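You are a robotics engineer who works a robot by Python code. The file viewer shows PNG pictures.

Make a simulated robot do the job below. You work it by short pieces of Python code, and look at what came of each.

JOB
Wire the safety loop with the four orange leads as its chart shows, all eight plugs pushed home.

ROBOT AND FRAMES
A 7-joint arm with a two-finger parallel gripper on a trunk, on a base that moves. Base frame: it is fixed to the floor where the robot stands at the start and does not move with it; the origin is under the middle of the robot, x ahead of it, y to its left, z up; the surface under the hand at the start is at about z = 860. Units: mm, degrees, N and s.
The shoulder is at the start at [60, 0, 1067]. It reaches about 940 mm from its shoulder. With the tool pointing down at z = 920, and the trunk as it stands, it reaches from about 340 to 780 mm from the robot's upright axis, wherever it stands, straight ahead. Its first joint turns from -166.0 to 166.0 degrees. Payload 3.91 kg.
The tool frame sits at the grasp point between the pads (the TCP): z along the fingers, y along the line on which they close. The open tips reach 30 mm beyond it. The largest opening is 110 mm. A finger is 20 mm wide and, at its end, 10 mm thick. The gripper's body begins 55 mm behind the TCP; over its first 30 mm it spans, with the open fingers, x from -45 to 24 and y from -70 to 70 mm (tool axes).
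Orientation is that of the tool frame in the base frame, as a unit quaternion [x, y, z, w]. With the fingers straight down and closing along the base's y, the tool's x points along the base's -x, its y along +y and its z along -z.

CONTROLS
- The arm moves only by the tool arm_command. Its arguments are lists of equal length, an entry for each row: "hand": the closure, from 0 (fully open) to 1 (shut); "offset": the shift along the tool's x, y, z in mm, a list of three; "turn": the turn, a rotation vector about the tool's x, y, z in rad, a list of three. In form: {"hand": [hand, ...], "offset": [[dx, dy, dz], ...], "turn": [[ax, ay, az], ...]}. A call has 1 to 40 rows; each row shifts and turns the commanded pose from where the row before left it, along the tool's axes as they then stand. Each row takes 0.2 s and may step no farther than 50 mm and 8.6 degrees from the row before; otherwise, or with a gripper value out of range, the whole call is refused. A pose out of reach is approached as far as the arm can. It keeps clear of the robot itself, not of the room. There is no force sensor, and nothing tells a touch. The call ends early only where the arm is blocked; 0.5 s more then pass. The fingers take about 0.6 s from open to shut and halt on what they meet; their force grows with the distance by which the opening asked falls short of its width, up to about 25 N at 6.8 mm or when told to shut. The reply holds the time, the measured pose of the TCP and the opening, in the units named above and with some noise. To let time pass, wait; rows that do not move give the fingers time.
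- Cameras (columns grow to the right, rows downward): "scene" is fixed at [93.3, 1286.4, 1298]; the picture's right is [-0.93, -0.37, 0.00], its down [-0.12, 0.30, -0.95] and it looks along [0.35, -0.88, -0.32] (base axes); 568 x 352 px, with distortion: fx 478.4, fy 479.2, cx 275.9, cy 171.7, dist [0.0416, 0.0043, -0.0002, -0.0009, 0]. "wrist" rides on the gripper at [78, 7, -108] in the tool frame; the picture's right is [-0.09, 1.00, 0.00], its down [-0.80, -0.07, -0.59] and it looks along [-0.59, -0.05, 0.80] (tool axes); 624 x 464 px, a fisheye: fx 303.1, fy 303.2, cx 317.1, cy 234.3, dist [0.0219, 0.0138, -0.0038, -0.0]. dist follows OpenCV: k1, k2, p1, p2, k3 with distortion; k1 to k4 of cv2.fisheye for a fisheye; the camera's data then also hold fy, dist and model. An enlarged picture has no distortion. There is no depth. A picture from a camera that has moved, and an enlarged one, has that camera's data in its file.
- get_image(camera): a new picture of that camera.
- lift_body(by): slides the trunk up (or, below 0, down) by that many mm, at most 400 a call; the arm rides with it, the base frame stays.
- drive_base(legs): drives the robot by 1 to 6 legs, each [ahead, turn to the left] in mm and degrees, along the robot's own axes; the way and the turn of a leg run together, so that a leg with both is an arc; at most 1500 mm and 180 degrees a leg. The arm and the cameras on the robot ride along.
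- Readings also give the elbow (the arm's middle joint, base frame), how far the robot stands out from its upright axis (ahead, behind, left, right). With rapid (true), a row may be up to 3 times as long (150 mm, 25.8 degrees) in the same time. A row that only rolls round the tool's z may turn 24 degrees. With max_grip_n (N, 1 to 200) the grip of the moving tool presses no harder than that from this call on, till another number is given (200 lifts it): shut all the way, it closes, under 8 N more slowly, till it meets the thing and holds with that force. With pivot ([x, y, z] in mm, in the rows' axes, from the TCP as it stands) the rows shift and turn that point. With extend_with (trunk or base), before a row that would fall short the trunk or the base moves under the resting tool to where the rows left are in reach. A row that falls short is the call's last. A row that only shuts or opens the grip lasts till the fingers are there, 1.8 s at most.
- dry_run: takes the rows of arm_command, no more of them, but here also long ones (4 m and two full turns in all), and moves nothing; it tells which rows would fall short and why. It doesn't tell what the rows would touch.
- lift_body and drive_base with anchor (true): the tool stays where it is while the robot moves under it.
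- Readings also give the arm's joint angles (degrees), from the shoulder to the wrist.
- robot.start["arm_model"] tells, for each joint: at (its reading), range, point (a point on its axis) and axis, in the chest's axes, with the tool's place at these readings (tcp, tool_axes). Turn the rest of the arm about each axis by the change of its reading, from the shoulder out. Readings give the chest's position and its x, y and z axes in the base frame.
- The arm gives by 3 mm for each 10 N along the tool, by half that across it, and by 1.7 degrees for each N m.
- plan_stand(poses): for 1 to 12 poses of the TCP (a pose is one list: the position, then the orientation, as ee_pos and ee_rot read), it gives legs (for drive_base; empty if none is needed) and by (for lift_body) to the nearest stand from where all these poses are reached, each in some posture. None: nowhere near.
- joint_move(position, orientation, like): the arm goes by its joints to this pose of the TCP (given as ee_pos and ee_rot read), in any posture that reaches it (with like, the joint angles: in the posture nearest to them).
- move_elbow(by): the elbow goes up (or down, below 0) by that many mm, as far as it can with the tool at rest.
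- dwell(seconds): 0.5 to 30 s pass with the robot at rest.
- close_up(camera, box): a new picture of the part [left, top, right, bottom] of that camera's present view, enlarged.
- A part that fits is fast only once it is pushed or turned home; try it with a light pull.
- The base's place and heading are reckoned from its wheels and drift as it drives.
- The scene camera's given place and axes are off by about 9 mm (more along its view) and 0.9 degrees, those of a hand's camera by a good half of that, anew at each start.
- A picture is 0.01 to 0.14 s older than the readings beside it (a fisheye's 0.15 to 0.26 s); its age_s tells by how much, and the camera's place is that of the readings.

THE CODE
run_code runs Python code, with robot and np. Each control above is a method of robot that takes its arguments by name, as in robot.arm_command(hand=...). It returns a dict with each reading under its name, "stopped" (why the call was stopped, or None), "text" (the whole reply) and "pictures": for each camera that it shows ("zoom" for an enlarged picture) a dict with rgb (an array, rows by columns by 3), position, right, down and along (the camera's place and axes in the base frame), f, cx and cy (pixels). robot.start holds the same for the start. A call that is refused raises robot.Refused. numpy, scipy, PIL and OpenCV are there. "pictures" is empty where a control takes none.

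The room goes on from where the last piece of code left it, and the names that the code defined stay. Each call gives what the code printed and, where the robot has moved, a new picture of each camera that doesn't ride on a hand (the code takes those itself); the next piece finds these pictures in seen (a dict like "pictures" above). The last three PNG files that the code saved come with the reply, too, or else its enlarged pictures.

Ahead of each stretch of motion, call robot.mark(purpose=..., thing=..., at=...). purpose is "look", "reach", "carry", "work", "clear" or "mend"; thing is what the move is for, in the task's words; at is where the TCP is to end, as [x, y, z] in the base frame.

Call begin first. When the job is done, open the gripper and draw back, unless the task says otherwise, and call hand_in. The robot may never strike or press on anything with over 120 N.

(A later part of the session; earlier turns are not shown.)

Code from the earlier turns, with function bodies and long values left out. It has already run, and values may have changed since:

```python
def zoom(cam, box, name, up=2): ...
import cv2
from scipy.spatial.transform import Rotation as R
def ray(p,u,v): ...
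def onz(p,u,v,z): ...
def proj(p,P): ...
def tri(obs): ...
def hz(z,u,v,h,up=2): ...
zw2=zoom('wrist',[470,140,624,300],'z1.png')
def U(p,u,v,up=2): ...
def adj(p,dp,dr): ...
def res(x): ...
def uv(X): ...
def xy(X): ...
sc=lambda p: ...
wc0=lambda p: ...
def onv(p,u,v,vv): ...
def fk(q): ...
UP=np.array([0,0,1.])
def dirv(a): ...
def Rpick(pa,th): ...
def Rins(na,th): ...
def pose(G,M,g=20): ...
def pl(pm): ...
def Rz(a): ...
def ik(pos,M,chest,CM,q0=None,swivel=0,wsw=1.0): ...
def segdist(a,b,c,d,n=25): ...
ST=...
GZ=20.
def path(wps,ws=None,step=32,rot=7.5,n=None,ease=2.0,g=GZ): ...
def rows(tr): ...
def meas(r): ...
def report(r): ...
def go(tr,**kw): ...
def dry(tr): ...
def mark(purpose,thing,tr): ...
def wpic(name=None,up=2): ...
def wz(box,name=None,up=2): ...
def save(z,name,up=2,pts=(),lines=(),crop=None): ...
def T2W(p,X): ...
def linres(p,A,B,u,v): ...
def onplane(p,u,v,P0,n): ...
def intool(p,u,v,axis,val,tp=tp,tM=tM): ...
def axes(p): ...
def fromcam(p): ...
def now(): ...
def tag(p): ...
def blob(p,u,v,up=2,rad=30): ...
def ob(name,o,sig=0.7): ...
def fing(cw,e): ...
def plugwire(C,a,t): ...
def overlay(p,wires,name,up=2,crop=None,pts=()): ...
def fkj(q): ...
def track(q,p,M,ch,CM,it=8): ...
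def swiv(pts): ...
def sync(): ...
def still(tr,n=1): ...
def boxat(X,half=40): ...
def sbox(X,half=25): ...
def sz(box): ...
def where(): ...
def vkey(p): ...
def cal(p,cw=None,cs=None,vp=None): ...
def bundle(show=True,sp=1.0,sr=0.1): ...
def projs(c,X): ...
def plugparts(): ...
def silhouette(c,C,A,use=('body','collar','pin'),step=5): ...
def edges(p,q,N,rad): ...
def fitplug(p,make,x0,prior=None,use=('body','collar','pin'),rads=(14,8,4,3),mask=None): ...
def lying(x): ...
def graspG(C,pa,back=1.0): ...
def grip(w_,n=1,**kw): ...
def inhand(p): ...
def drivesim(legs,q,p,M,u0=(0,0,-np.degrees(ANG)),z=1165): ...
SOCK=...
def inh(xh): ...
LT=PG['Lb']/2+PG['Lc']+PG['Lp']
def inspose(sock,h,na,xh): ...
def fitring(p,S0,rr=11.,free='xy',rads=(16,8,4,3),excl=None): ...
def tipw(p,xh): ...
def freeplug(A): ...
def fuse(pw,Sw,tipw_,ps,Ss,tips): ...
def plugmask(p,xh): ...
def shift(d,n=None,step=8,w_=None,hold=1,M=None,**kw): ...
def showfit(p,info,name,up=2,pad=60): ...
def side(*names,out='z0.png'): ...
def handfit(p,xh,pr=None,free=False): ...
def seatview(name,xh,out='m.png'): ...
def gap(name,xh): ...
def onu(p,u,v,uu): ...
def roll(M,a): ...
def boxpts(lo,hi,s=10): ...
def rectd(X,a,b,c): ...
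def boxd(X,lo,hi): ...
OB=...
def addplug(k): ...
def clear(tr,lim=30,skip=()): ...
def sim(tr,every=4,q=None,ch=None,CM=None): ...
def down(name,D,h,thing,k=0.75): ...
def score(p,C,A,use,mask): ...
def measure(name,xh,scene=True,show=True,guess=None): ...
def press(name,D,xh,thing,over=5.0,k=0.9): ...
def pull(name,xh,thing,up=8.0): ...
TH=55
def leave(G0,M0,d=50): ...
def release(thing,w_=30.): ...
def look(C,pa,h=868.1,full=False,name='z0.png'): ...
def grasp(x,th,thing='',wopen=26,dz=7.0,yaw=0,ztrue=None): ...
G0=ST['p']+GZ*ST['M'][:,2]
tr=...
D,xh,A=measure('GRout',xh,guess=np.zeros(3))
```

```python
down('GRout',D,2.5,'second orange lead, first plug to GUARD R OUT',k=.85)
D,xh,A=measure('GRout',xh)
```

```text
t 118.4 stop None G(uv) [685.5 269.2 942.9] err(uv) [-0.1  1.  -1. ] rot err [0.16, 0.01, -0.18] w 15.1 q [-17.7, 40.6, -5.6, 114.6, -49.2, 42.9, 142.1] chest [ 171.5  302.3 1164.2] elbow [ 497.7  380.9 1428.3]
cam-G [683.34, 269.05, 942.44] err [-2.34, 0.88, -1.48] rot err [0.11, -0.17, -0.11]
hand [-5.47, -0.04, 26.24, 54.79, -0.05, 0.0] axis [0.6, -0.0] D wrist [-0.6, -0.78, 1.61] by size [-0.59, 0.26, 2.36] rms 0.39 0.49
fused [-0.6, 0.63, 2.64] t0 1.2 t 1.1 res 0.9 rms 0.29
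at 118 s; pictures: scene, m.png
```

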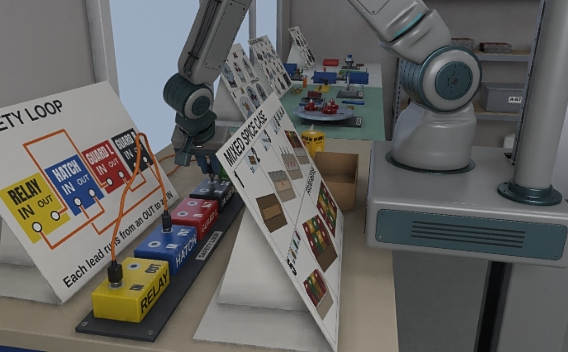

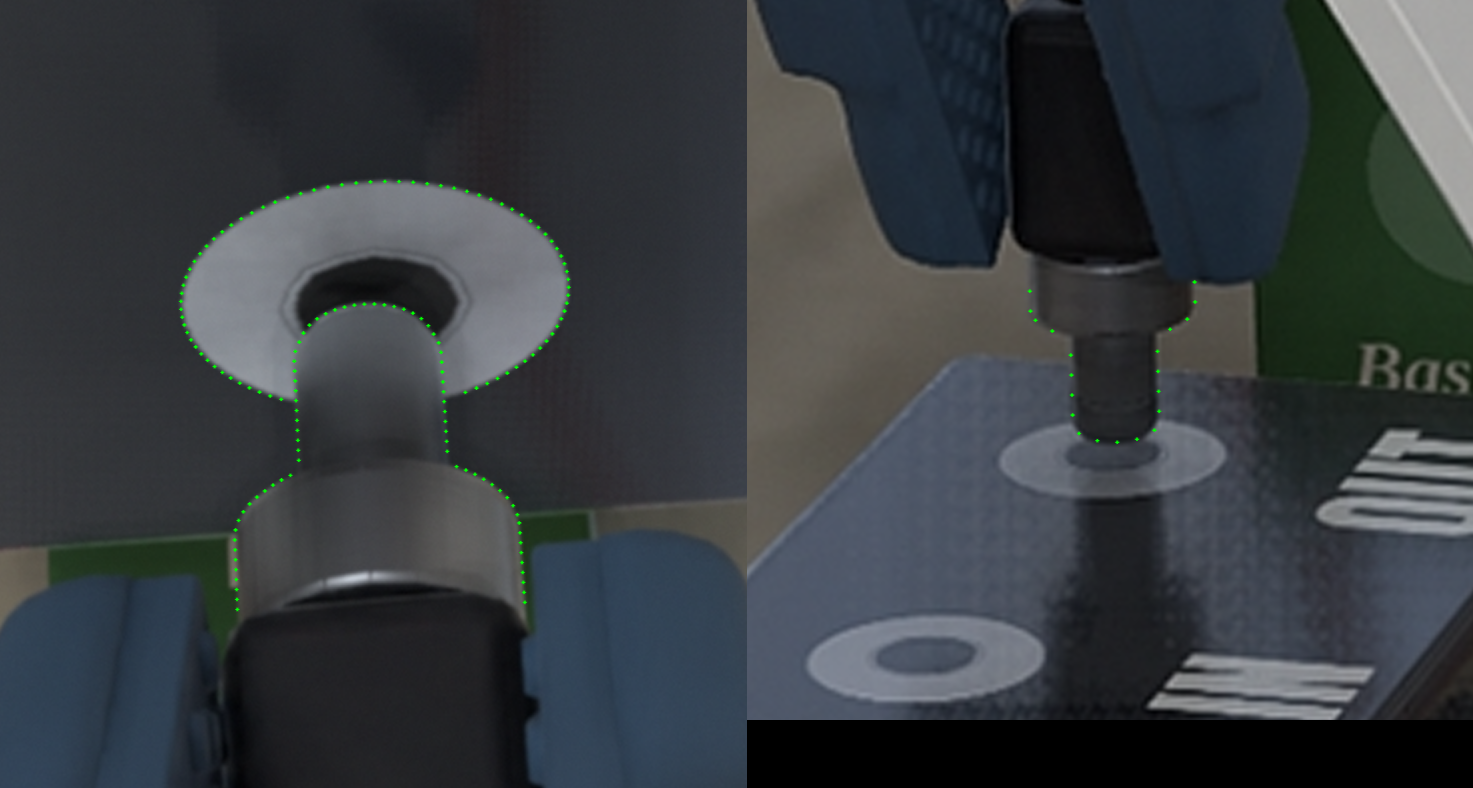

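```python
p,ps=press('GRout',D,xh,'second orange lead, first plug into GUARD R OUT',k=.7)
```

```text
t 120.3 stop None G(uv) [685.1 269.  928.4] err(uv) [1.5 0.5 5.2] rot err [-0.56, 0.28, -0.17] w 15.1 q [-18.4, 43.2, -6.3, 113.5, -49.5, 42.4, 143.4] chest [ 170.1  301.5 1164.8] elbow [ 506.6  383.3 1413.6]
cam-G [685.9, 269.1, 927.89] err [2.3, 0.66, 4.75] rot err [-0.6, 0.29, -0.39]
at 120 s; pictures: scene, m.png
```

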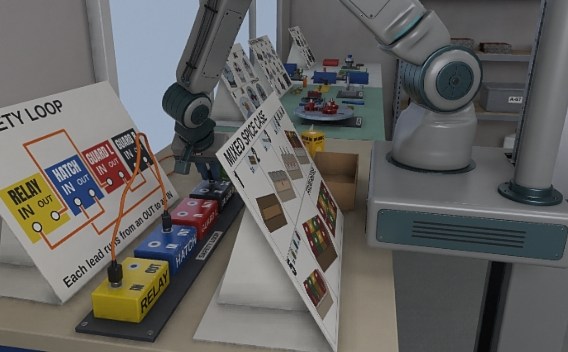

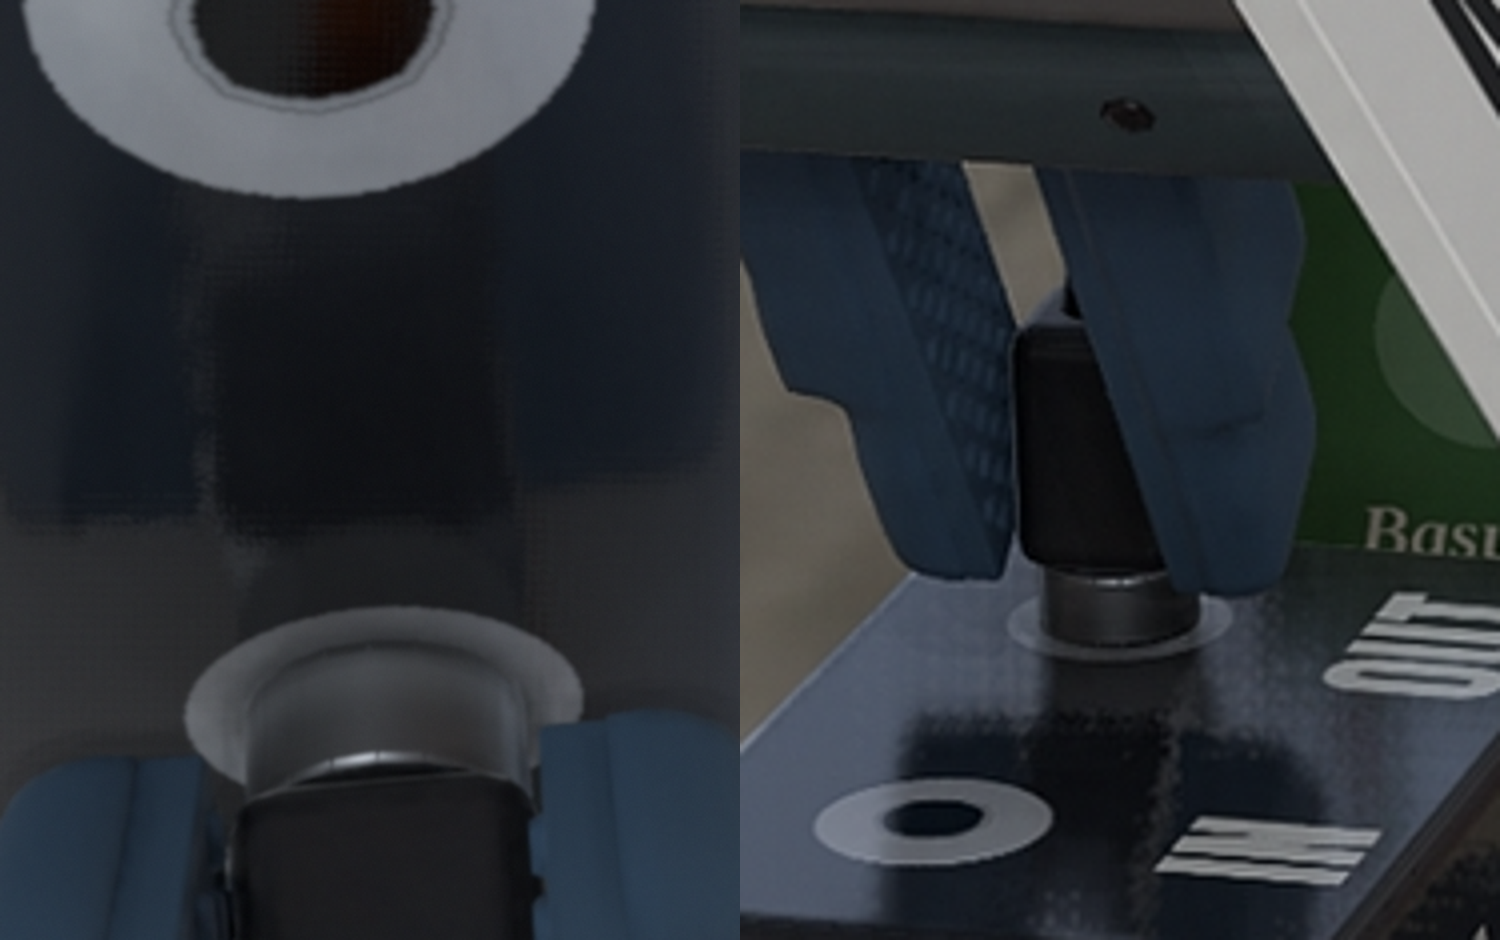

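```python
p,ps=pull('GRout',xh,'second orange lead, light pull on the plug in GUARD R OUT',8.0)
zt=wz([200,150,460,300],'z1.png')
z=zoom('scene',[150,110,250,190],'z2.png')
```

```text
t 121.4 stop None G(uv) [686.5 270.4 928.2] err(uv) [ 2.9  1.8 -2.8] rot err [0.24, 0.58, -0.36] w 15.1 q [-17.7, 42.6, -6.0, 113.9, -48.9, 41.9, 142.5] chest [ 171.7  301.7 1163.7] elbow [ 506.8  382.3 1418.4]
cam-G [685.57, 268.16, 929.38] err [2.04, -0.55, -1.56] rot err [0.36, 0.55, -0.38]
at 121 s; pictures: scene, m.png, z1.png, z2.png
```

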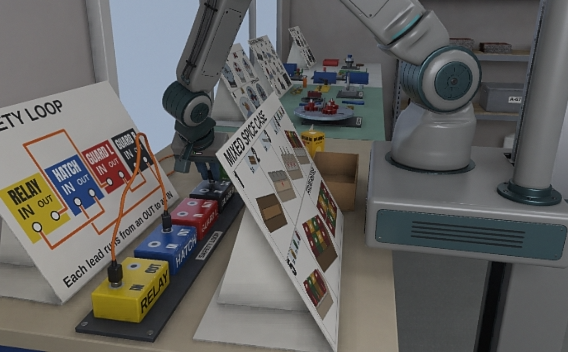

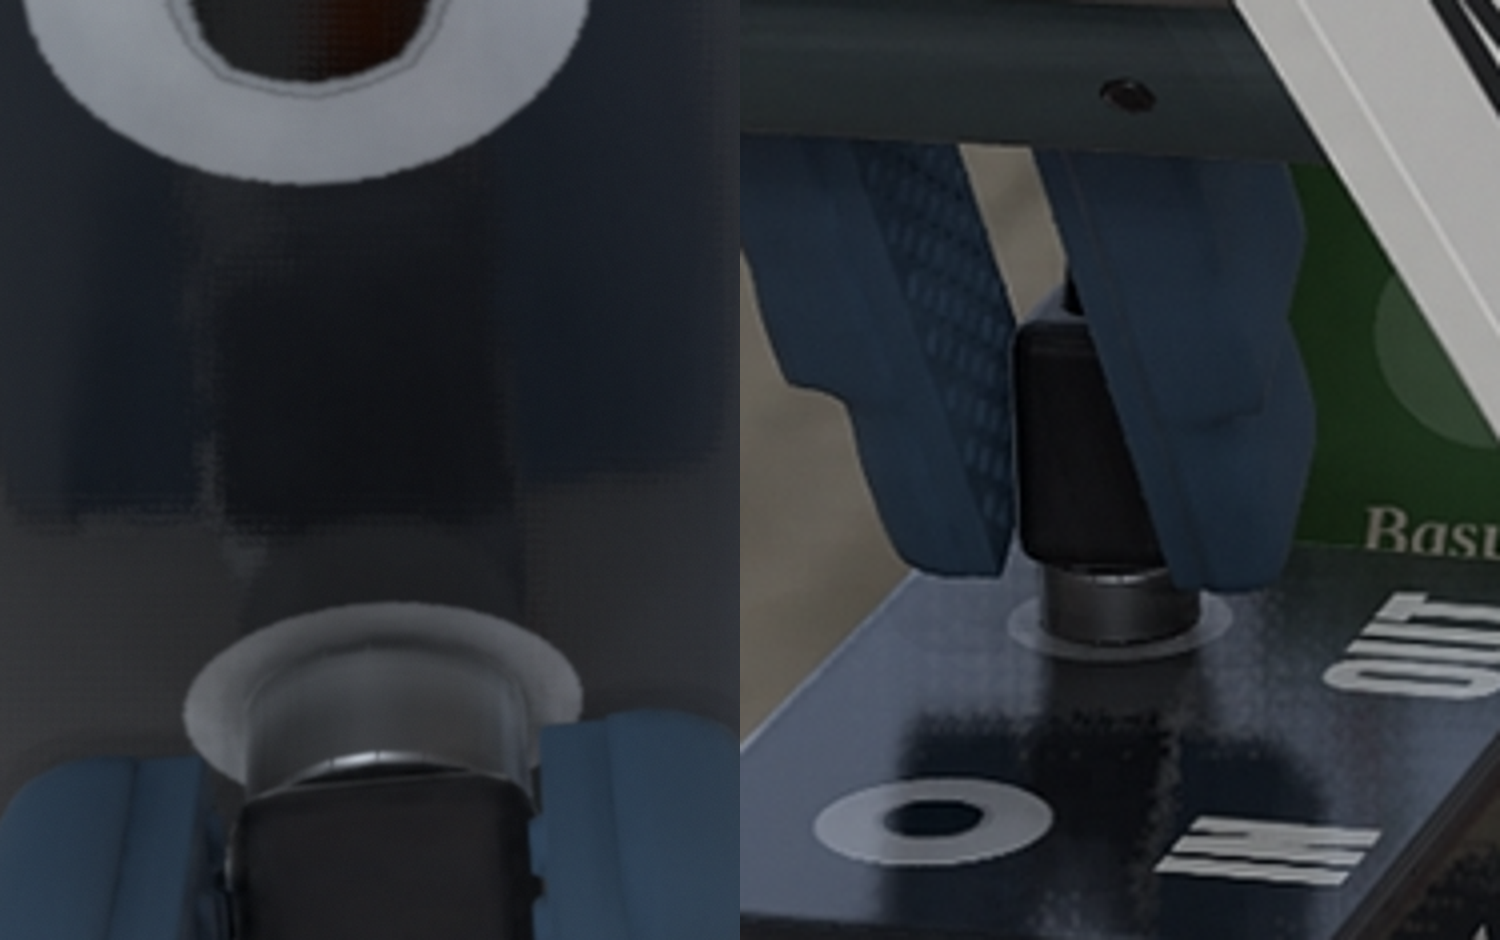

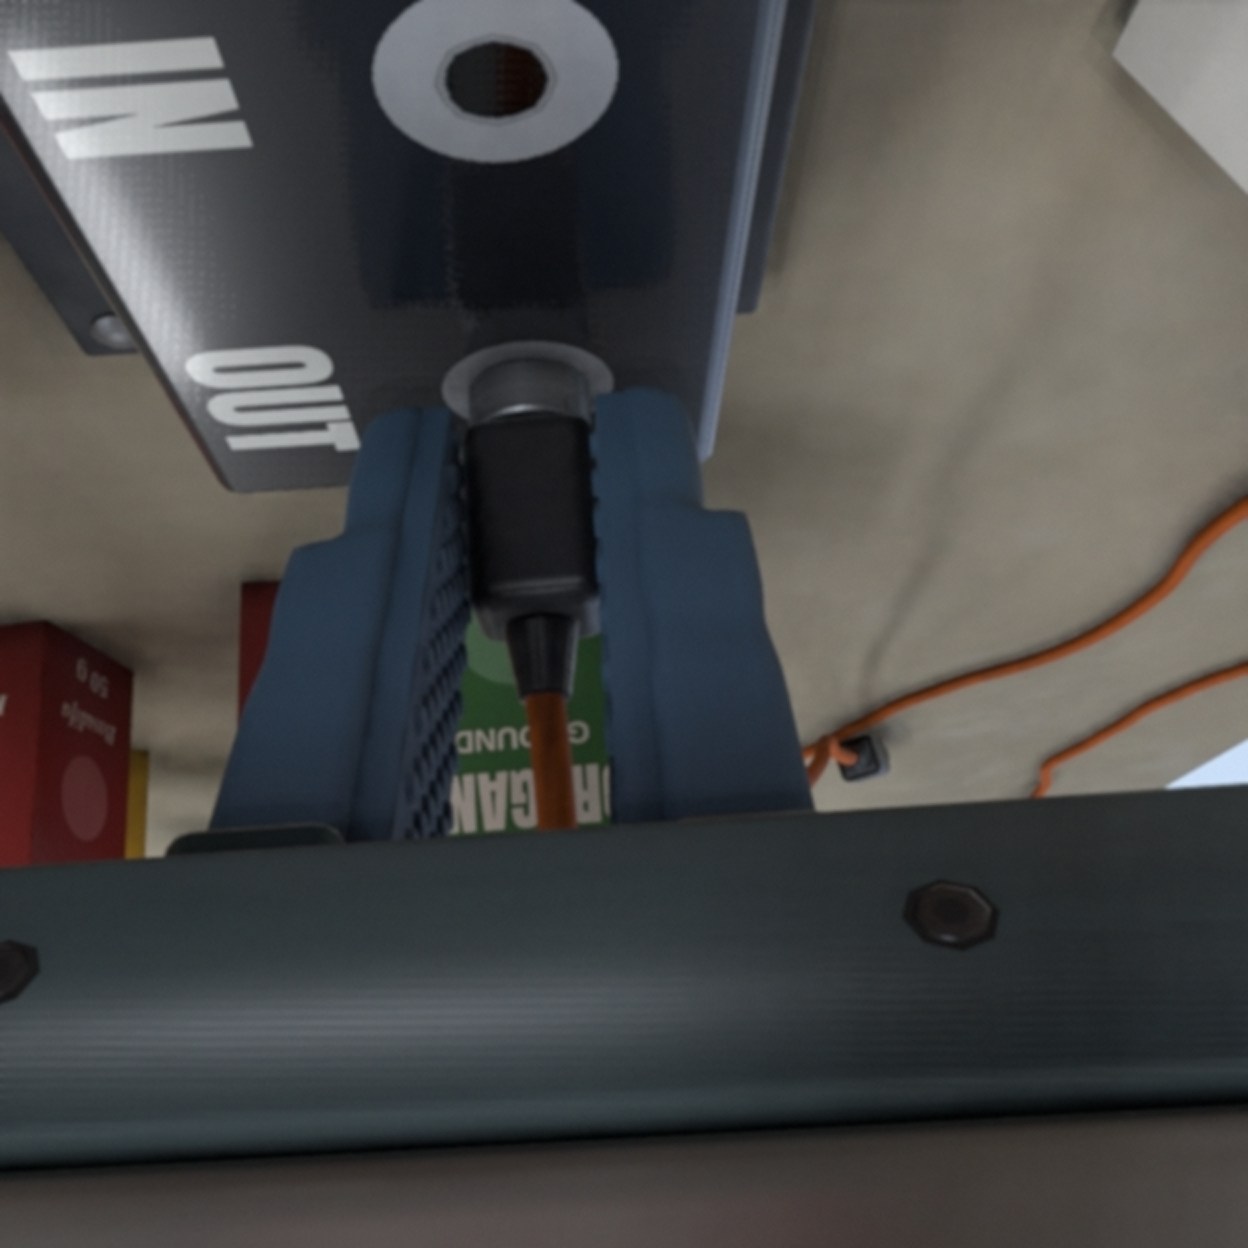

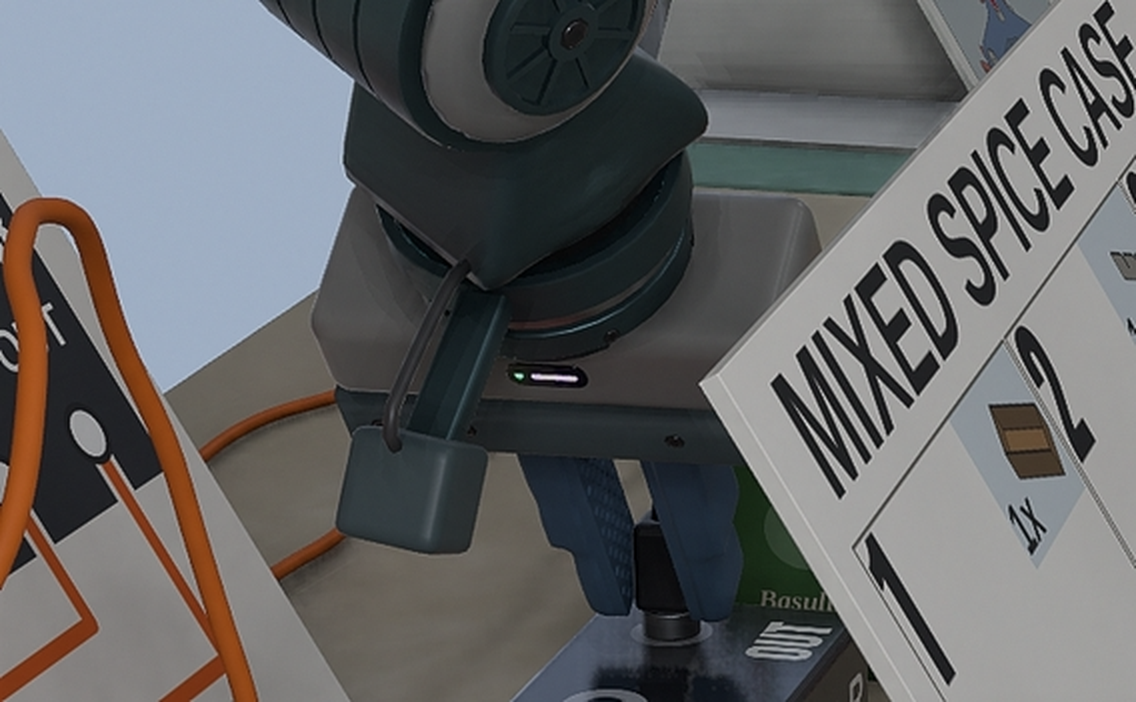

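```python
addplug('GRout')
c=cal(zt); print('tail',uv(hz(c,864,757,868)),uv(hz(c,851,757,868)))
print('B cable',[uv(hz(c,*q,862.5))[:2] for q in [(1245,505),(1165,588),(1080,645),(960,682),(880,715),(810,752)]])
print('shadow of A',[uv(hz(c,*q,860))[:2] for q in [(1045,290),(955,465),(935,560),(870,670)]])
sync(); G0=ST['p']+GZ*ST['M'][:,2]; M0=ST['M']
CT=hz(c,864,757,868); CT=xy([uv(CT)[0],uv(CT)[1]-3,868.1]); pa=-80; Gt=graspG(CT,pa)
tr=still(path([(G0+xy([0,12,45]),M0),(xy([700,235,1050]),roll(Rins(92,55),-25)),(xy([735,110,1060]),roll(Rins(97,48),-100)),(xy([775,-30,985]),roll(Rpick(pa,50),15)),(Gt+xy([-3,16,36]),Rpick(pa,TH))],step=36,rot=8.2),2)
tr=[(p_,M_,32.) for p_,M_,_ in tr]
sim(tr,5); clear(tr,45); dry(tr)
```

```text
tail [796.7 -97.2 868. ] [791.5 -95.9 868. ]
B cable [array([852.4, 106.5]), array([854.2,  52.8]), array([845.8,   6.9]), array([816.3, -24.5]), array([796.2, -58.8]), array([ 777.7, -105.7])]
shadow of A [array([776., 200.]), array([776.5, 133.3]), array([784.7,  78.1]), array([784.5, -13. ])]
0 G [685. 272. 939.] q [-18.  41.  -5. 114. -48.  43. 142.] e 0.0 d 462 sw -4 elb [ 500.  379. 1424.] wr [ 681.  400. 1123.]
5 G [ 699.  239. 1048.] q [ -9.  29.   0. 112. -45.  54. 106.] e 0.0 d 472 sw 0 elb [ 445.  331. 1479.] wr [ 694.  368. 1233.]
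10 G [ 714.  187. 1057.] q [ -0.  29.   4. 110. -51.  54.  68.] e 0.0 d 481 sw 2 elb [ 451.  301. 1477.] wr [ 707.  322. 1236.]
15 G [ 727.  138. 1060.] q [  5.  31.   5. 109. -59.  53.  39.] e 0.0 d 487 sw 3 elb [ 456.  279. 1472.] wr [ 713.  283. 1231.]
20 G [ 743.   80. 1055.] q [ 12.  33.   6. 107. -67.  50.   8.] e 0.0 d 497 sw 3 elb [ 467.  253. 1461.] wr [ 721.  233. 1218.]
25 G [ 762.   12. 1017.] q [ 17.  41.   4. 102. -78.  46. -21.] e 0.0 d 518 sw 3 elb [ 496.  220. 1427.] wr [ 734.  174. 1171.]
30 G [787. -64. 941.] q [ 18.  55.  -1.  92. -90.  44. -38.] e 0.0 d 563 sw -0 elb [ 547.  190. 1349.] wr [ 756.  113. 1076.]
34 G [794. -83. 911.] q [ 19.  61.  -2.  87. -93.  43. -40.] e 0.0 d 580 sw -2 elb [ 561.  183. 1317.] wr [ 762.   98. 1040.]
limit margin [145.  57. 141.  33.  71.  61.  30.] max e 0.0 max step 11.0 arm axis to {'fore-spice': (124, 0), 'fore-green': (106, 32), 'fore-spices': (109, 32)}
clearance {'body-spices': (19, 32), 'flange-spices': (44, 32), 'wrist-green': (44, 32), 'fing-boxes': (17, 0), 'fing-table': (37, 32), 'fing-pGRout': (4, 0)}
35 rows: every row is in reach
at 121 s; pictures: scene
```

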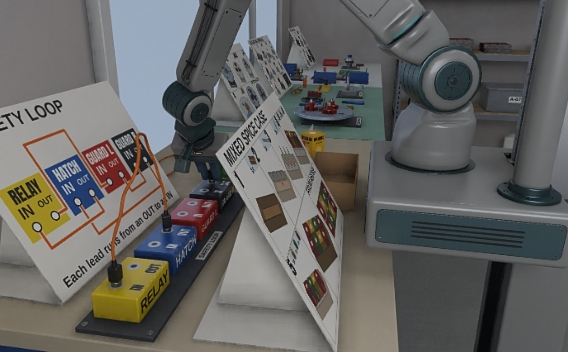

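```python
release('second orange lead, plug in GUARD R OUT',32.)
mark('reach','second orange lead, second plug',tr); r=go(tr); where()
x,zb=look(CT,pa)
wpic('z1.png',2); z=zoom('scene',[130,90,290,220],'z2.png')
```

```text
t 122.3 stop None G(uv) [685.9 270.2 929.9] err(uv) [0.4 2.2 0.4] rot err [-0.57, -0.06, -0.1] w 32.2 q [-18.0, 42.6, -6.1, 113.7, -49.0, 42.4, 142.7] chest [ 171.2  301.8 1163.9] elbow [ 506.4  381.6 1419.1]
t 129.4 stop None G(uv) [795.5 -83.  916.9] err(uv) [1.9 0.3 5.3] rot err [-0.71, -0.36, 0.09] w 32.2 q [18.6, 60.5, -1.9, 87.2, -93.6, 44.1, -39.8] chest [ 171.1  303.  1165. ] elbow [ 559.1  183.  1318.1]
cam-G [796.02, -82.54, 915.18] err [2.46, 0.79, 3.59] rot err [-0.63, -0.25, -0.0]
plug [796.5 -95.9 868.1 -79.1] 0.30953881106682896
at 129 s; pictures: scene, z0.png, z1.png, z2.png
```

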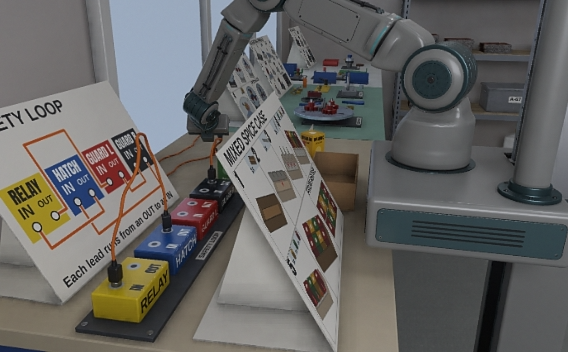

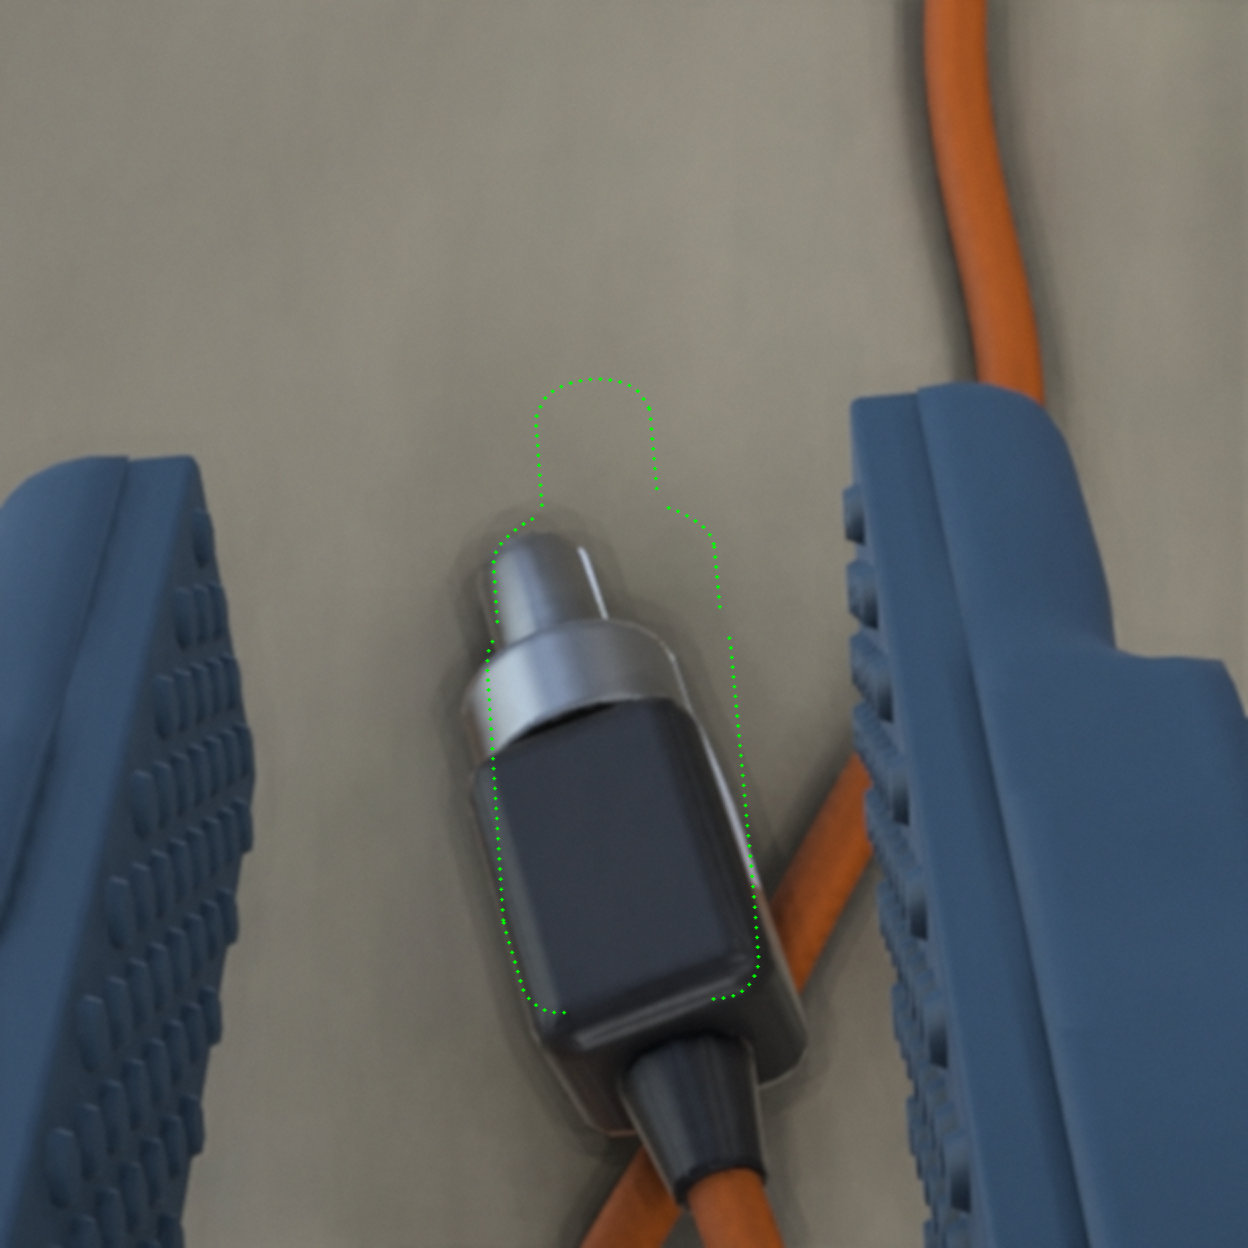

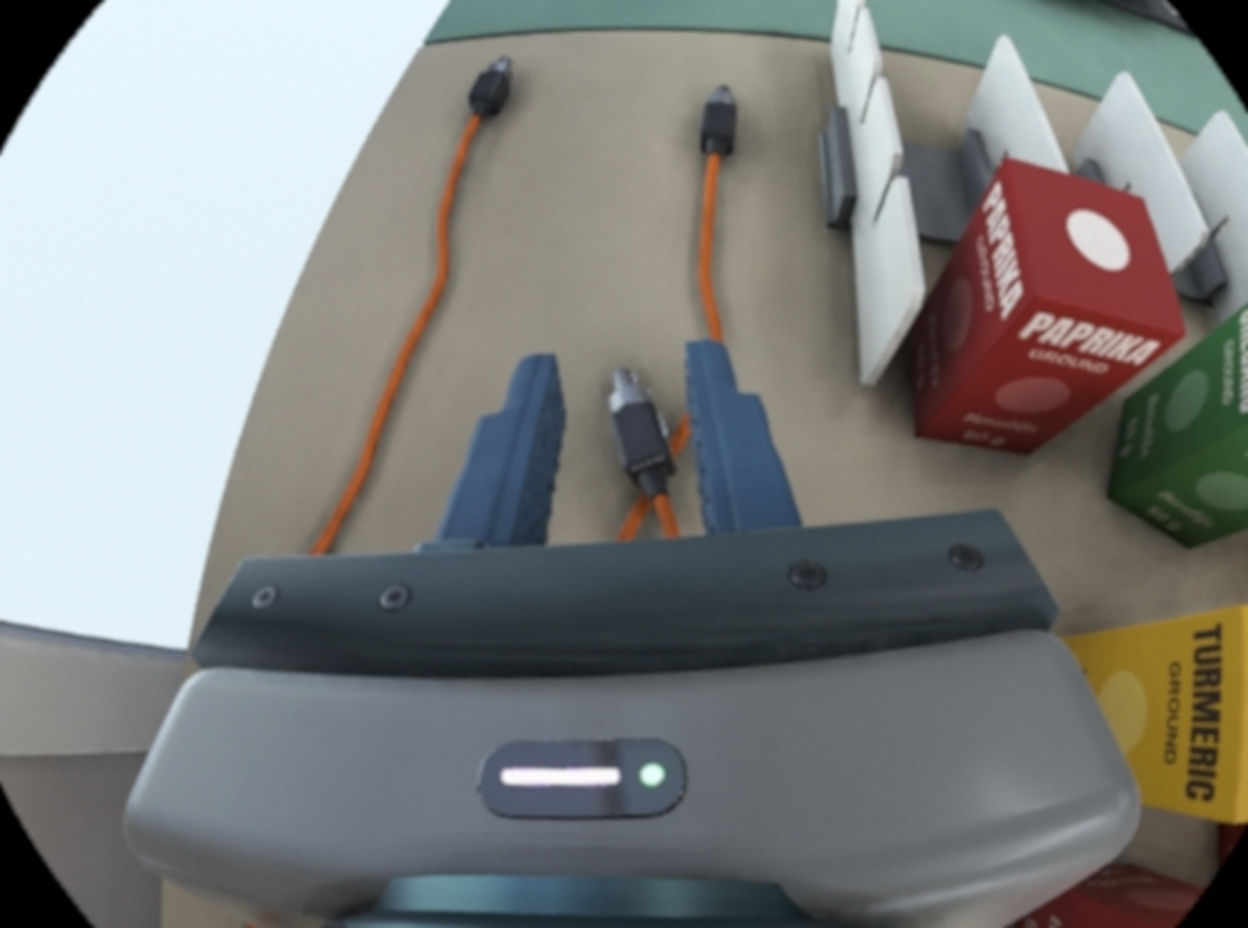

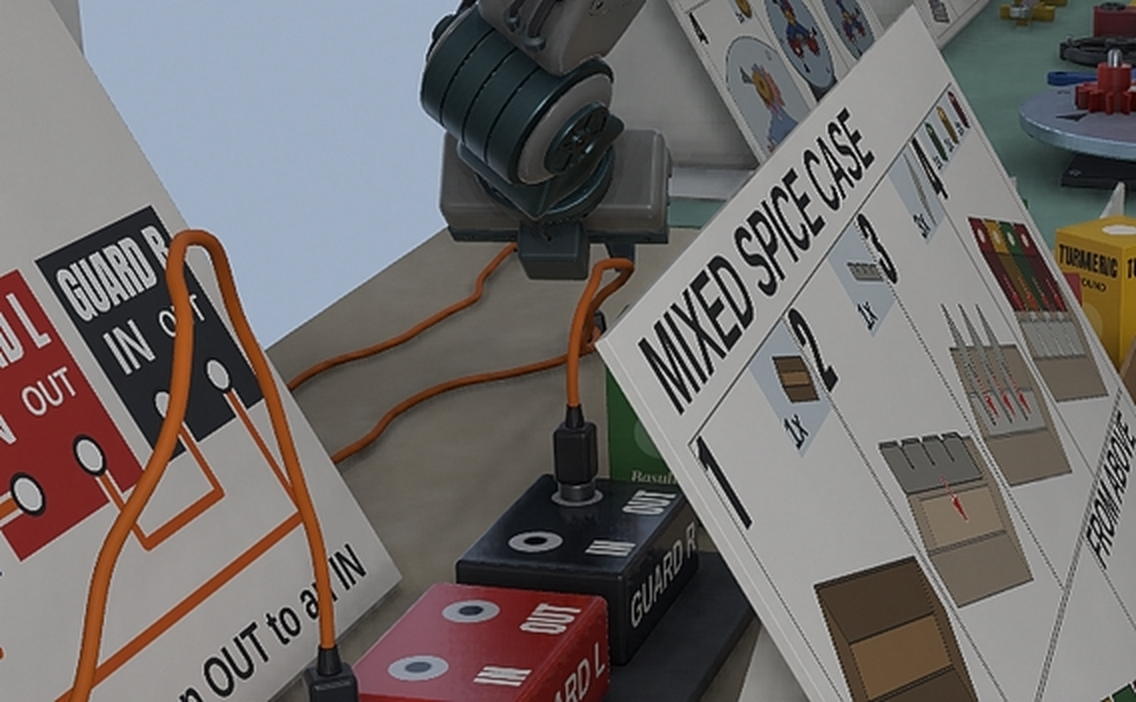

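```python
def posed(x):
    a=dirv(x[3]); A=np.c_[a,np.cross(UP,a),UP]@R.from_euler('YX',x[4:6],degrees=True).as_matrix(); return xy(x[:3]),A
c=cal(zb); t_=hz(c,540,565,864.5); e_=hz(c,722,1185,877); print(uv(t_),uv(e_))
a_=uv(t_-e_); yaw=np.degrees(np.arctan2(a_[1],a_[0])); c0=uv(t_+(e_-t_)*LT/(LT+21.5))
for pit in (8,13,18):
  for rl in (-6,6):
    x6,info=fitplug(zb,posed,np.r_[c0,yaw,pit,rl],prior=np.array([9,9,.1,10,3,3]),use=('body','collar','pin','relief'),rads=(12,6,3,3))
    C,A=posed(x6); low={k:round(float((C+X@A.T)[:,2].min()),1) for k,X in plugparts().items()}
    print(x6,round(info['rms'],2),low)
showfit(zb,info,'z0.png',pad=60)
overlay(zt,plugwire(C,A[:,0],A[:,2]),'z1.png',up=8,crop=(3200,2800,3750,3250))
print('B cable',[uv(hz(c,*q,862.6))[:2] for q in [(955,0),(1010,380),(850,800),(790,940),(650,1200)]])
```

```text
[ 805.  -115.4  864.5] [786.7 -68.5 877. ]
[795.2 -90.8 861.9 -68.    4.1 -10. ] 0.48 {'body': 852.4, 'collar': 853.0, 'pin': 855.8, 'relief': 858.1}
[794.7 -88.4 869.7 -67.9  12.5  -4.6] 0.42 {'body': 859.5, 'collar': 858.3, 'pin': 859.4, 'relief': 867.7}
[795.1 -90.3 864.1 -68.5  12.2  -8.9] 0.65 {'body': 853.6, 'collar': 852.7, 'pin': 853.9, 'relief': 862.0}
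[794.9 -89.8 865.6 -68.4  12.9  -3.5] 0.62 {'body': 855.4, 'collar': 854.0, 'pin': 855.0, 'relief': 863.7}
[795.1 -90.3 864.4 -68.6  13.1  -8.9] 0.69 {'body': 853.8, 'collar': 852.8, 'pin': 853.8, 'relief': 862.6}
[794.6 -88.3 870.3 -68.3  16.3  -5. ] 0.44 {'body': 859.6, 'collar': 857.7, 'pin': 858.1, 'relief': 869.1}
B cable [array([ 780.2, -165.6]), array([ 773.7, -133.6]), array([ 781.9, -100.4]), array([785., -90.]), array([792.2, -71.1])]
at 129 s; pictures: z0.png, z1.png
```

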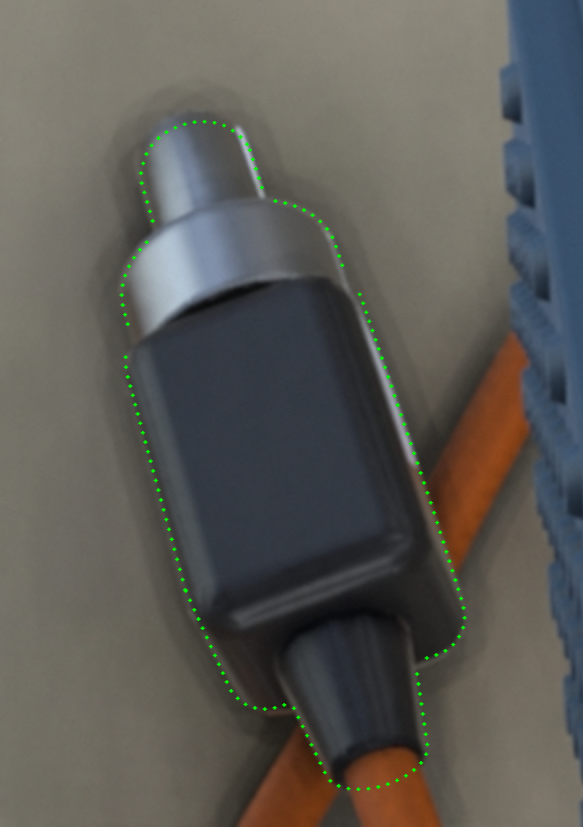

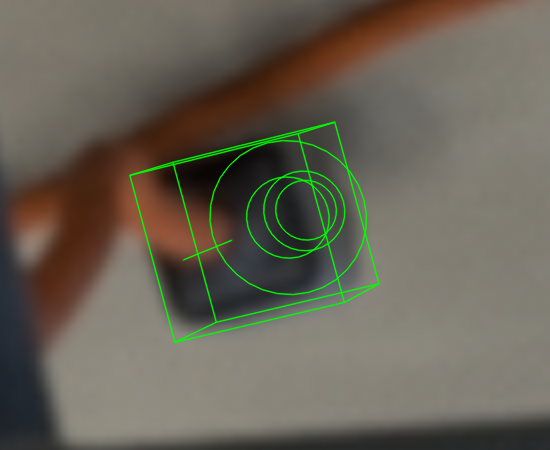

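```python
wf=ST['pic']; c=cal(wf)
for n,q,h in [('divider foot',(868,383),862),('divider top',(922,290),920),('papr base',(918,437),860),('papr base2',(1030,452),860),('papr top',(1005,157),950),('papr top2',(1012,322),950),('papr top3',(1183,330),950),('turm base',(1065,640),860),('green2 base',(1110,497),860),('B far',(718,128),868),('C far',(490,95),868)]: print(n,uv(hz(c,*q,h)))
c=cal(zw2); print([uv(hz(c,*q,950)) for q in [(62,525),(50,640),(190,612),(207,500),(315,460),(283,583),(430,560),(470,440)]])
OB['spices']=lambda X:np.minimum(np.minimum(boxd(X,[470,-110,860],[660,110,951]),boxd(X,[620,-170,860],[705,-85,951])),boxd(X,[560,-290,860],[735,-105,925]))
x6=np.array([794.6,-87.9,871.4,-68,12,-5]); C,A=posed(np.r_[x6[:5],0])
Gt=C-2.5*A[:,0]+8.6*A[:,2]; Mt=Rpick(-68,45); print(uv(Gt))
sync(); tr=path([(Gt+xy([-1.5,4,14]),Mt),(Gt,Mt)],ws=[30,27],step=10,rot=5,ease=1.5); clear(tr,45); sim(tr,9)
```

```text
divider foot [ 718.4 -122.1  862. ]
divider top [ 718.4 -121.7  920. ]
papr base [ 699.6 -104.1  860. ]
papr base2 [ 653.4 -103.1  860. ]
papr top [ 700.2 -148.3  950. ]
papr top2 [710.4 -93.7 950. ]
papr top3 [ 656.8 -101.6  950. ]
turm base [642.2 -35.1 860. ]
green2 base [617.2 -88.8 860. ]
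B far [ 779.  -244.3  868. ]
C far [ 894.3 -272.1  868. ]
[array([599.8, -35.9, 950. ]), array([648.5, -37.7, 950. ]), array([650.5,  10.3, 950. ]), array([604.1,  10.8, 950. ]), array([598.7,  43.5, 950. ]), array([647.1,  40.6, 950. ]), array([652. ,  88.7, 950. ]), array([605.8,  91.2, 950. ])]
[794.4 -87.3 880.3]
clearance {'body-spices': (25, 6), 'body-table': (44, 6), 'wrist-green': (44, 6), 'fing-spices': (32, 4), 'fing-table': (6, 6)}
0 G [795. -82. 914.] q [ 19.  60.  -2.  88. -94.  43. -40.] e 0.0 d 579 sw -1 elb [ 558.  181. 1321.] wr [ 759.   97. 1044.]
6 G [794. -87. 880.] q [  25.   60.   -0.   89. -101.   29.  -45.] e 0.0 d 573 sw -0 elb [ 545.  152. 1322.] wr [ 735.   60. 1039.]
limit margin [139.  58. 145.  56.  63.  72. 126.] max e 0.0 max step 5.0 arm axis to {'fore-green': (105, 6), 'fore-spices': (116, 6)}
at 129 s; pictures: none, as the robot has not moved
```

```python
ee0=meas(ST['last'])[0]; cm0=ST['p'].copy()
mark('reach','second orange lead, second plug',tr); go(tr+[(tr[-1][0],tr[-1][1],27.)]+[(tr[-1][0],tr[-1][1],0.)]*3); p,M=where()
pm=cm0+((p-cm0)+(meas(ST['last'])[0]-ee0)+(ST['p']-cm0))/3
zh=wz([255,115,375,265]); c0=M.T@(C-pm); at=M.T@A[:,0]; pitch=np.degrees(np.arctan2(at[2],at[0]))
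xh,info=handfit(zh,[c0[0],0,c0[2],pitch,0,0]); print(c0,pitch,xh,info['rms']); showfit(zh,info,'g.png',pad=500)
```

```text
t 132.1 stop None G(uv) [791.7 -86.3 882.8] err(uv) [-2.7  0.9  2.5] rot err [0.17, -0.06, 0.15] w 15.1 q [24.3, 59.6, -0.8, 90.0, -101.1, 28.2, -44.3] chest [ 171.1  303.  1165. ] elbow [ 544.8  153.6 1323.2]
cam-G [791.62, -85.39, 881.35] err [-2.78, 1.88, 1.02] rot err [0.04, -0.05, 0.16]
[-5.1 -1.  28.4] 56.97698503607406 [-5.7  1.1 27.5 57.   1.8  0. ] 0.5298493845635428
at 132 s; pictures: scene, g.png
```

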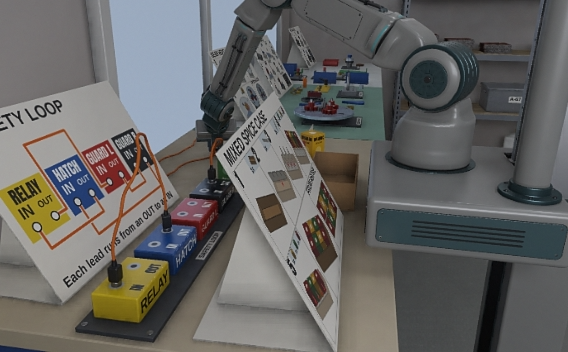

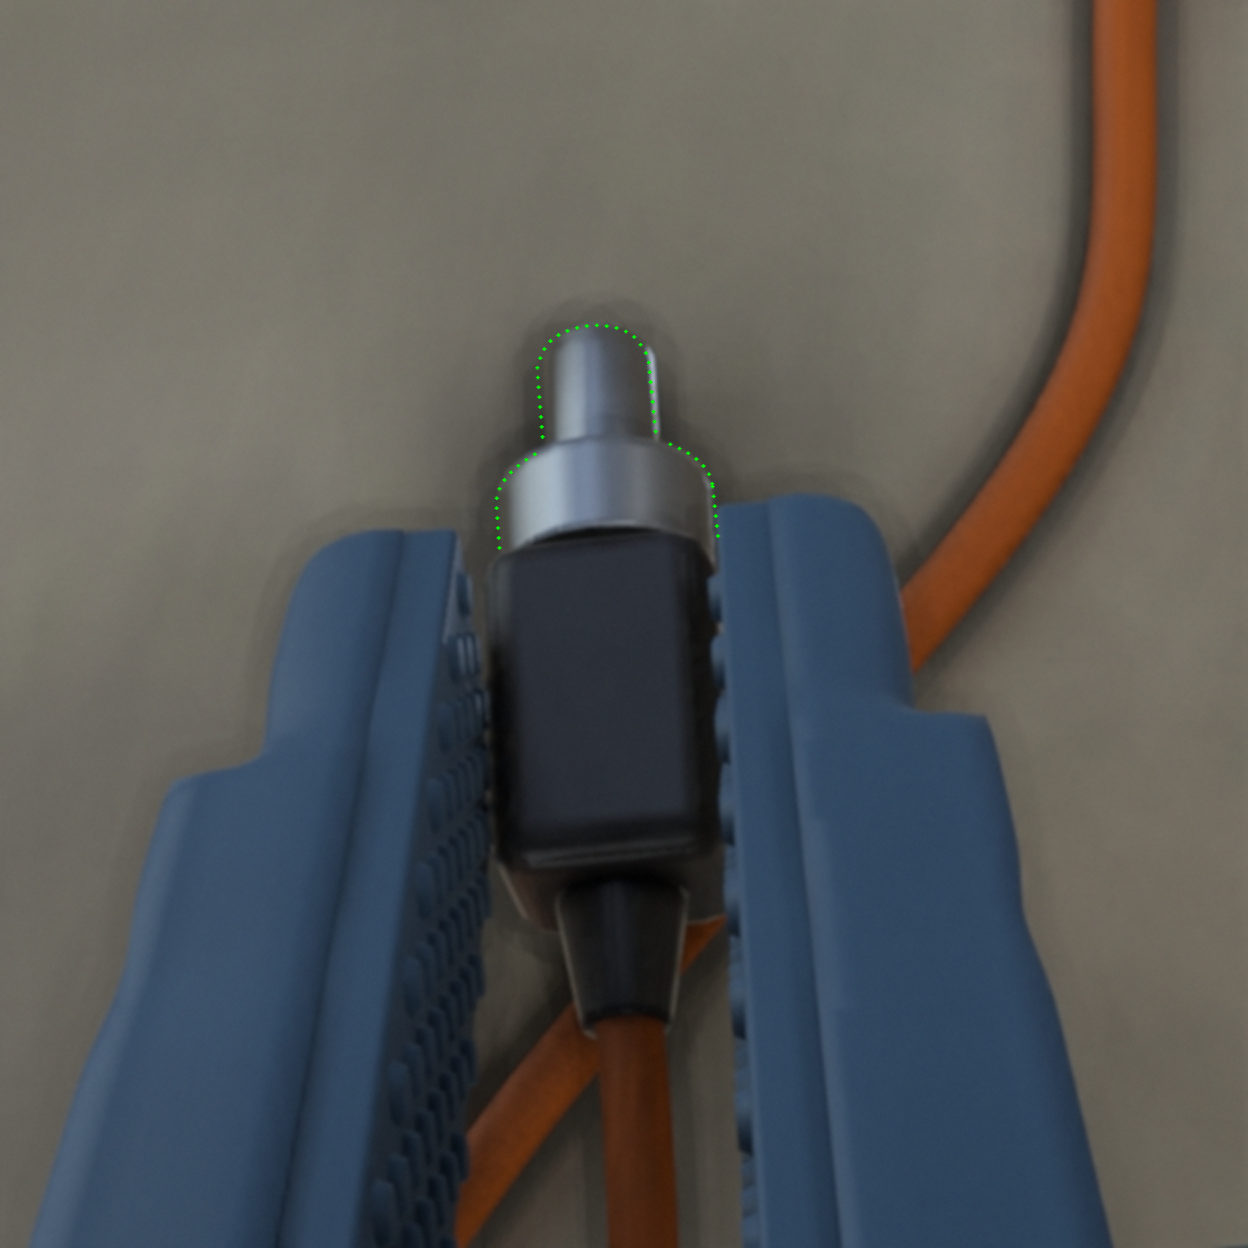

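```python
xh[1]=0.05; xh[4]=0
za1=zoom('scene',[70,110,230,290],'z0.png')
def orange(p):
    hsv=cv2.cvtColor(p['rgb'],cv2.COLOR_RGB2HSV); return (hsv[...,0]>5)&(hsv[...,0]<16)&(hsv[...,1]>190)&(hsv[...,2]>70)
```

```text
at 132 s; pictures: z0.png
```

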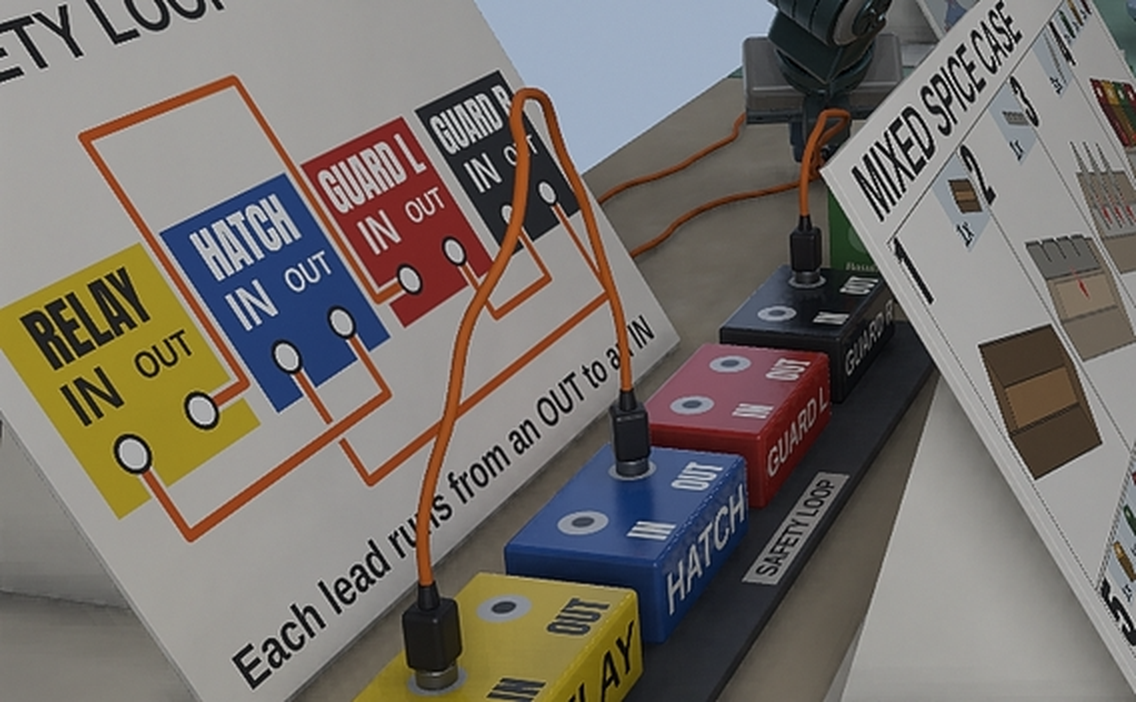

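```python
c=cal(za1)
pts_=[((427,585),684),((424,520),683),((450,420),674),((467,320),660),((510,240),640),((522,170),622),((517,110),606),((530,93),590),((548,110),570),((566,170),545),((595,240),524),((618,320),512),((626,388),508)]
ARCH1=np.array([onv(*U(c,*q),v_) for q,v_ in pts_]); print(ARCH1.round(0).tolist(), np.linalg.norm(np.diff(ARCH1,axis=0),axis=1).sum())
def polyd(X,Pl):
    return np.min([np.linalg.norm(X-a-np.clip((X-a)@(b-a)/((b-a)@(b-a)),0,1)[:,None]*(b-a),axis=1) for a,b in zip(Pl[:-1],Pl[1:])],0)
OB['arch1']=lambda X:polyd(X,ARCH1)-2.5
sync(); G0=ST['p']+GZ*ST['M'][:,2]; M0=ST['M']
for na in (58,):
    Gi,Mi=inspose(SOCK['Hin'],15,na,xh)
    tr=still(path([(G0+xy([-3,8,60]),M0),(xy([745,40,1080]),roll(Rpick(-80,42),55)),(xy([705,250,1165]),roll(Rins(85,52),-40)),(xy([745,440,1120]),Rins(na+8,56)),(xy([740,545,1010]),Mi),(Gi+xy([22,0,10]),Mi),(Gi,Mi)],step=32,rot=8,ease=3),2)
    sim(tr,4); clear(tr,40); clear([(Gi-GZ*Mi[:,2]-UP*28,Mi,30)],40)
```

```text
[[684.0, 684.0, 947.0], [683.0, 683.0, 973.0], [674.0, 674.0, 1008.0], [672.0, 660.0, 1041.0], [663.0, 640.0, 1065.0], [666.0, 622.0, 1085.0], [674.0, 606.0, 1103.0], [676.0, 590.0, 1105.0], [680.0, 570.0, 1093.0], [687.0, 545.0, 1060.0], [687.0, 524.0, 1023.0], [685.0, 512.0, 982.0], [685.0, 508.0, 948.0]] 385.7837425091468
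0 G [791. -85. 888.] q [  24.   59.   -1.   91. -101.   28.  -44.] e 0.0 d 567 sw -1 elb [ 543.  155. 1329.] wr [ 731.   62. 1047.]
4 G [785. -69. 967.] q [ 24.  48.   1.  96. -91.  30. -52.] e 0.0 d 545 sw 1 elb [ 512.  172. 1389.] wr [ 727.   79. 1126.]
8 G [ 767.  -24. 1029.] q [ 21.  39.   4. 101. -79.  37. -39.] e 0.0 d 521 sw 2 elb [ 481.  202. 1435.] wr [ 722.  127. 1189.]
12 G [ 748.   31. 1074.] q [ 17.  32.   5. 104. -66.  45. -15.] e 0.0 d 508 sw 3 elb [ 455.  233. 1467.] wr [ 719.  181. 1240.]
16 G [ 731.   82. 1107.] q [ 12.  27.   5. 106. -56.  51.   9.] e 0.0 d 502 sw 2 elb [ 431.  259. 1487.] wr [ 713.  225. 1280.]
20 G [ 713.  134. 1136.] q [  6.  22.   5. 107. -50.  57.  32.] e 0.0 d 494 sw 2 elb [ 406.  283. 1504.] wr [ 702.  274. 1313.]
24 G [ 702.  191. 1157.] q [ -1.  20.   4. 106. -45.  65.  57.] e 0.0 d 499 sw 2 elb [ 395.  304. 1510.] wr [ 699.  329. 1335.]
28 G [ 706.  253. 1165.] q [ -8.  23.   4. 100. -39.  74.  84.] e 0.0 d 526 sw 1 elb [ 411.  328. 1501.] wr [ 718.  391. 1342.]
32 G [ 723.  337. 1153.] q [-17.  31.   2.  89. -32.  83. 115.] e 0.0 d 575 sw 1 elb [ 448.  366. 1472.] wr [ 756.  467. 1333.]
36 G [ 742.  427. 1125.] q [-24.  41.   0.  74. -23.  91. 140.] e 0.0 d 628 sw 0 elb [ 486.  412. 1427.] wr [ 791.  544. 1311.]
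40 G [ 749.  505. 1065.] q [-29.  52.   0.  63. -17.  94. 153.] e 0.0 d 662 sw 0 elb [ 517.  454. 1368.] wr [ 810.  612. 1254.]
44 G [725. 562. 981.] q [-33.  60.   2.  61. -15.  89. 160.] e 0.0 d 667 sw 2 elb [ 526.  489. 1320.] wr [ 790.  666. 1169.]
48 G [690. 568. 957.] q [-35.  58.   2.  70. -14.  83. 163.] e 0.0 d 641 sw 2 elb [ 515.  495. 1333.] wr [ 755.  672. 1146.]
49 G [690. 568. 957.] q [-35.  58.   2.  70. -14.  83. 163.] e 0.0 d 641 sw 2 elb [ 515.  495. 1333.] wr [ 755.  672. 1146.]
limit margin [129.  58. 142.  40.  63.  21.   9.] max e 0.0 max step 8.0 arm axis to {'fore-loop': (143, 44), 'fore-green': (109, 0), 'fore-spices': (119, 0)}
clearance {'body-spices': (24, 0), 'body-arch1': (1, 47), 'cam-loop': (39, 43), 'flange-arch1': (24, 47), 'fing-spices': (37, 0), 'fing-boxes': (35, 47), 'fing-table': (13, 0), 'fing-pHout': (28, 47), 'fing-arch1': (33, 42)}
clearance {'body-pRin': (35, 0), 'body-arch1': (3, 0), 'flange-arch1': (22, 0), 'fing-boxes': (7, 0), 'fing-pHout': (25, 0)}
at 132 s; pictures: none, as the robot has not moved
```

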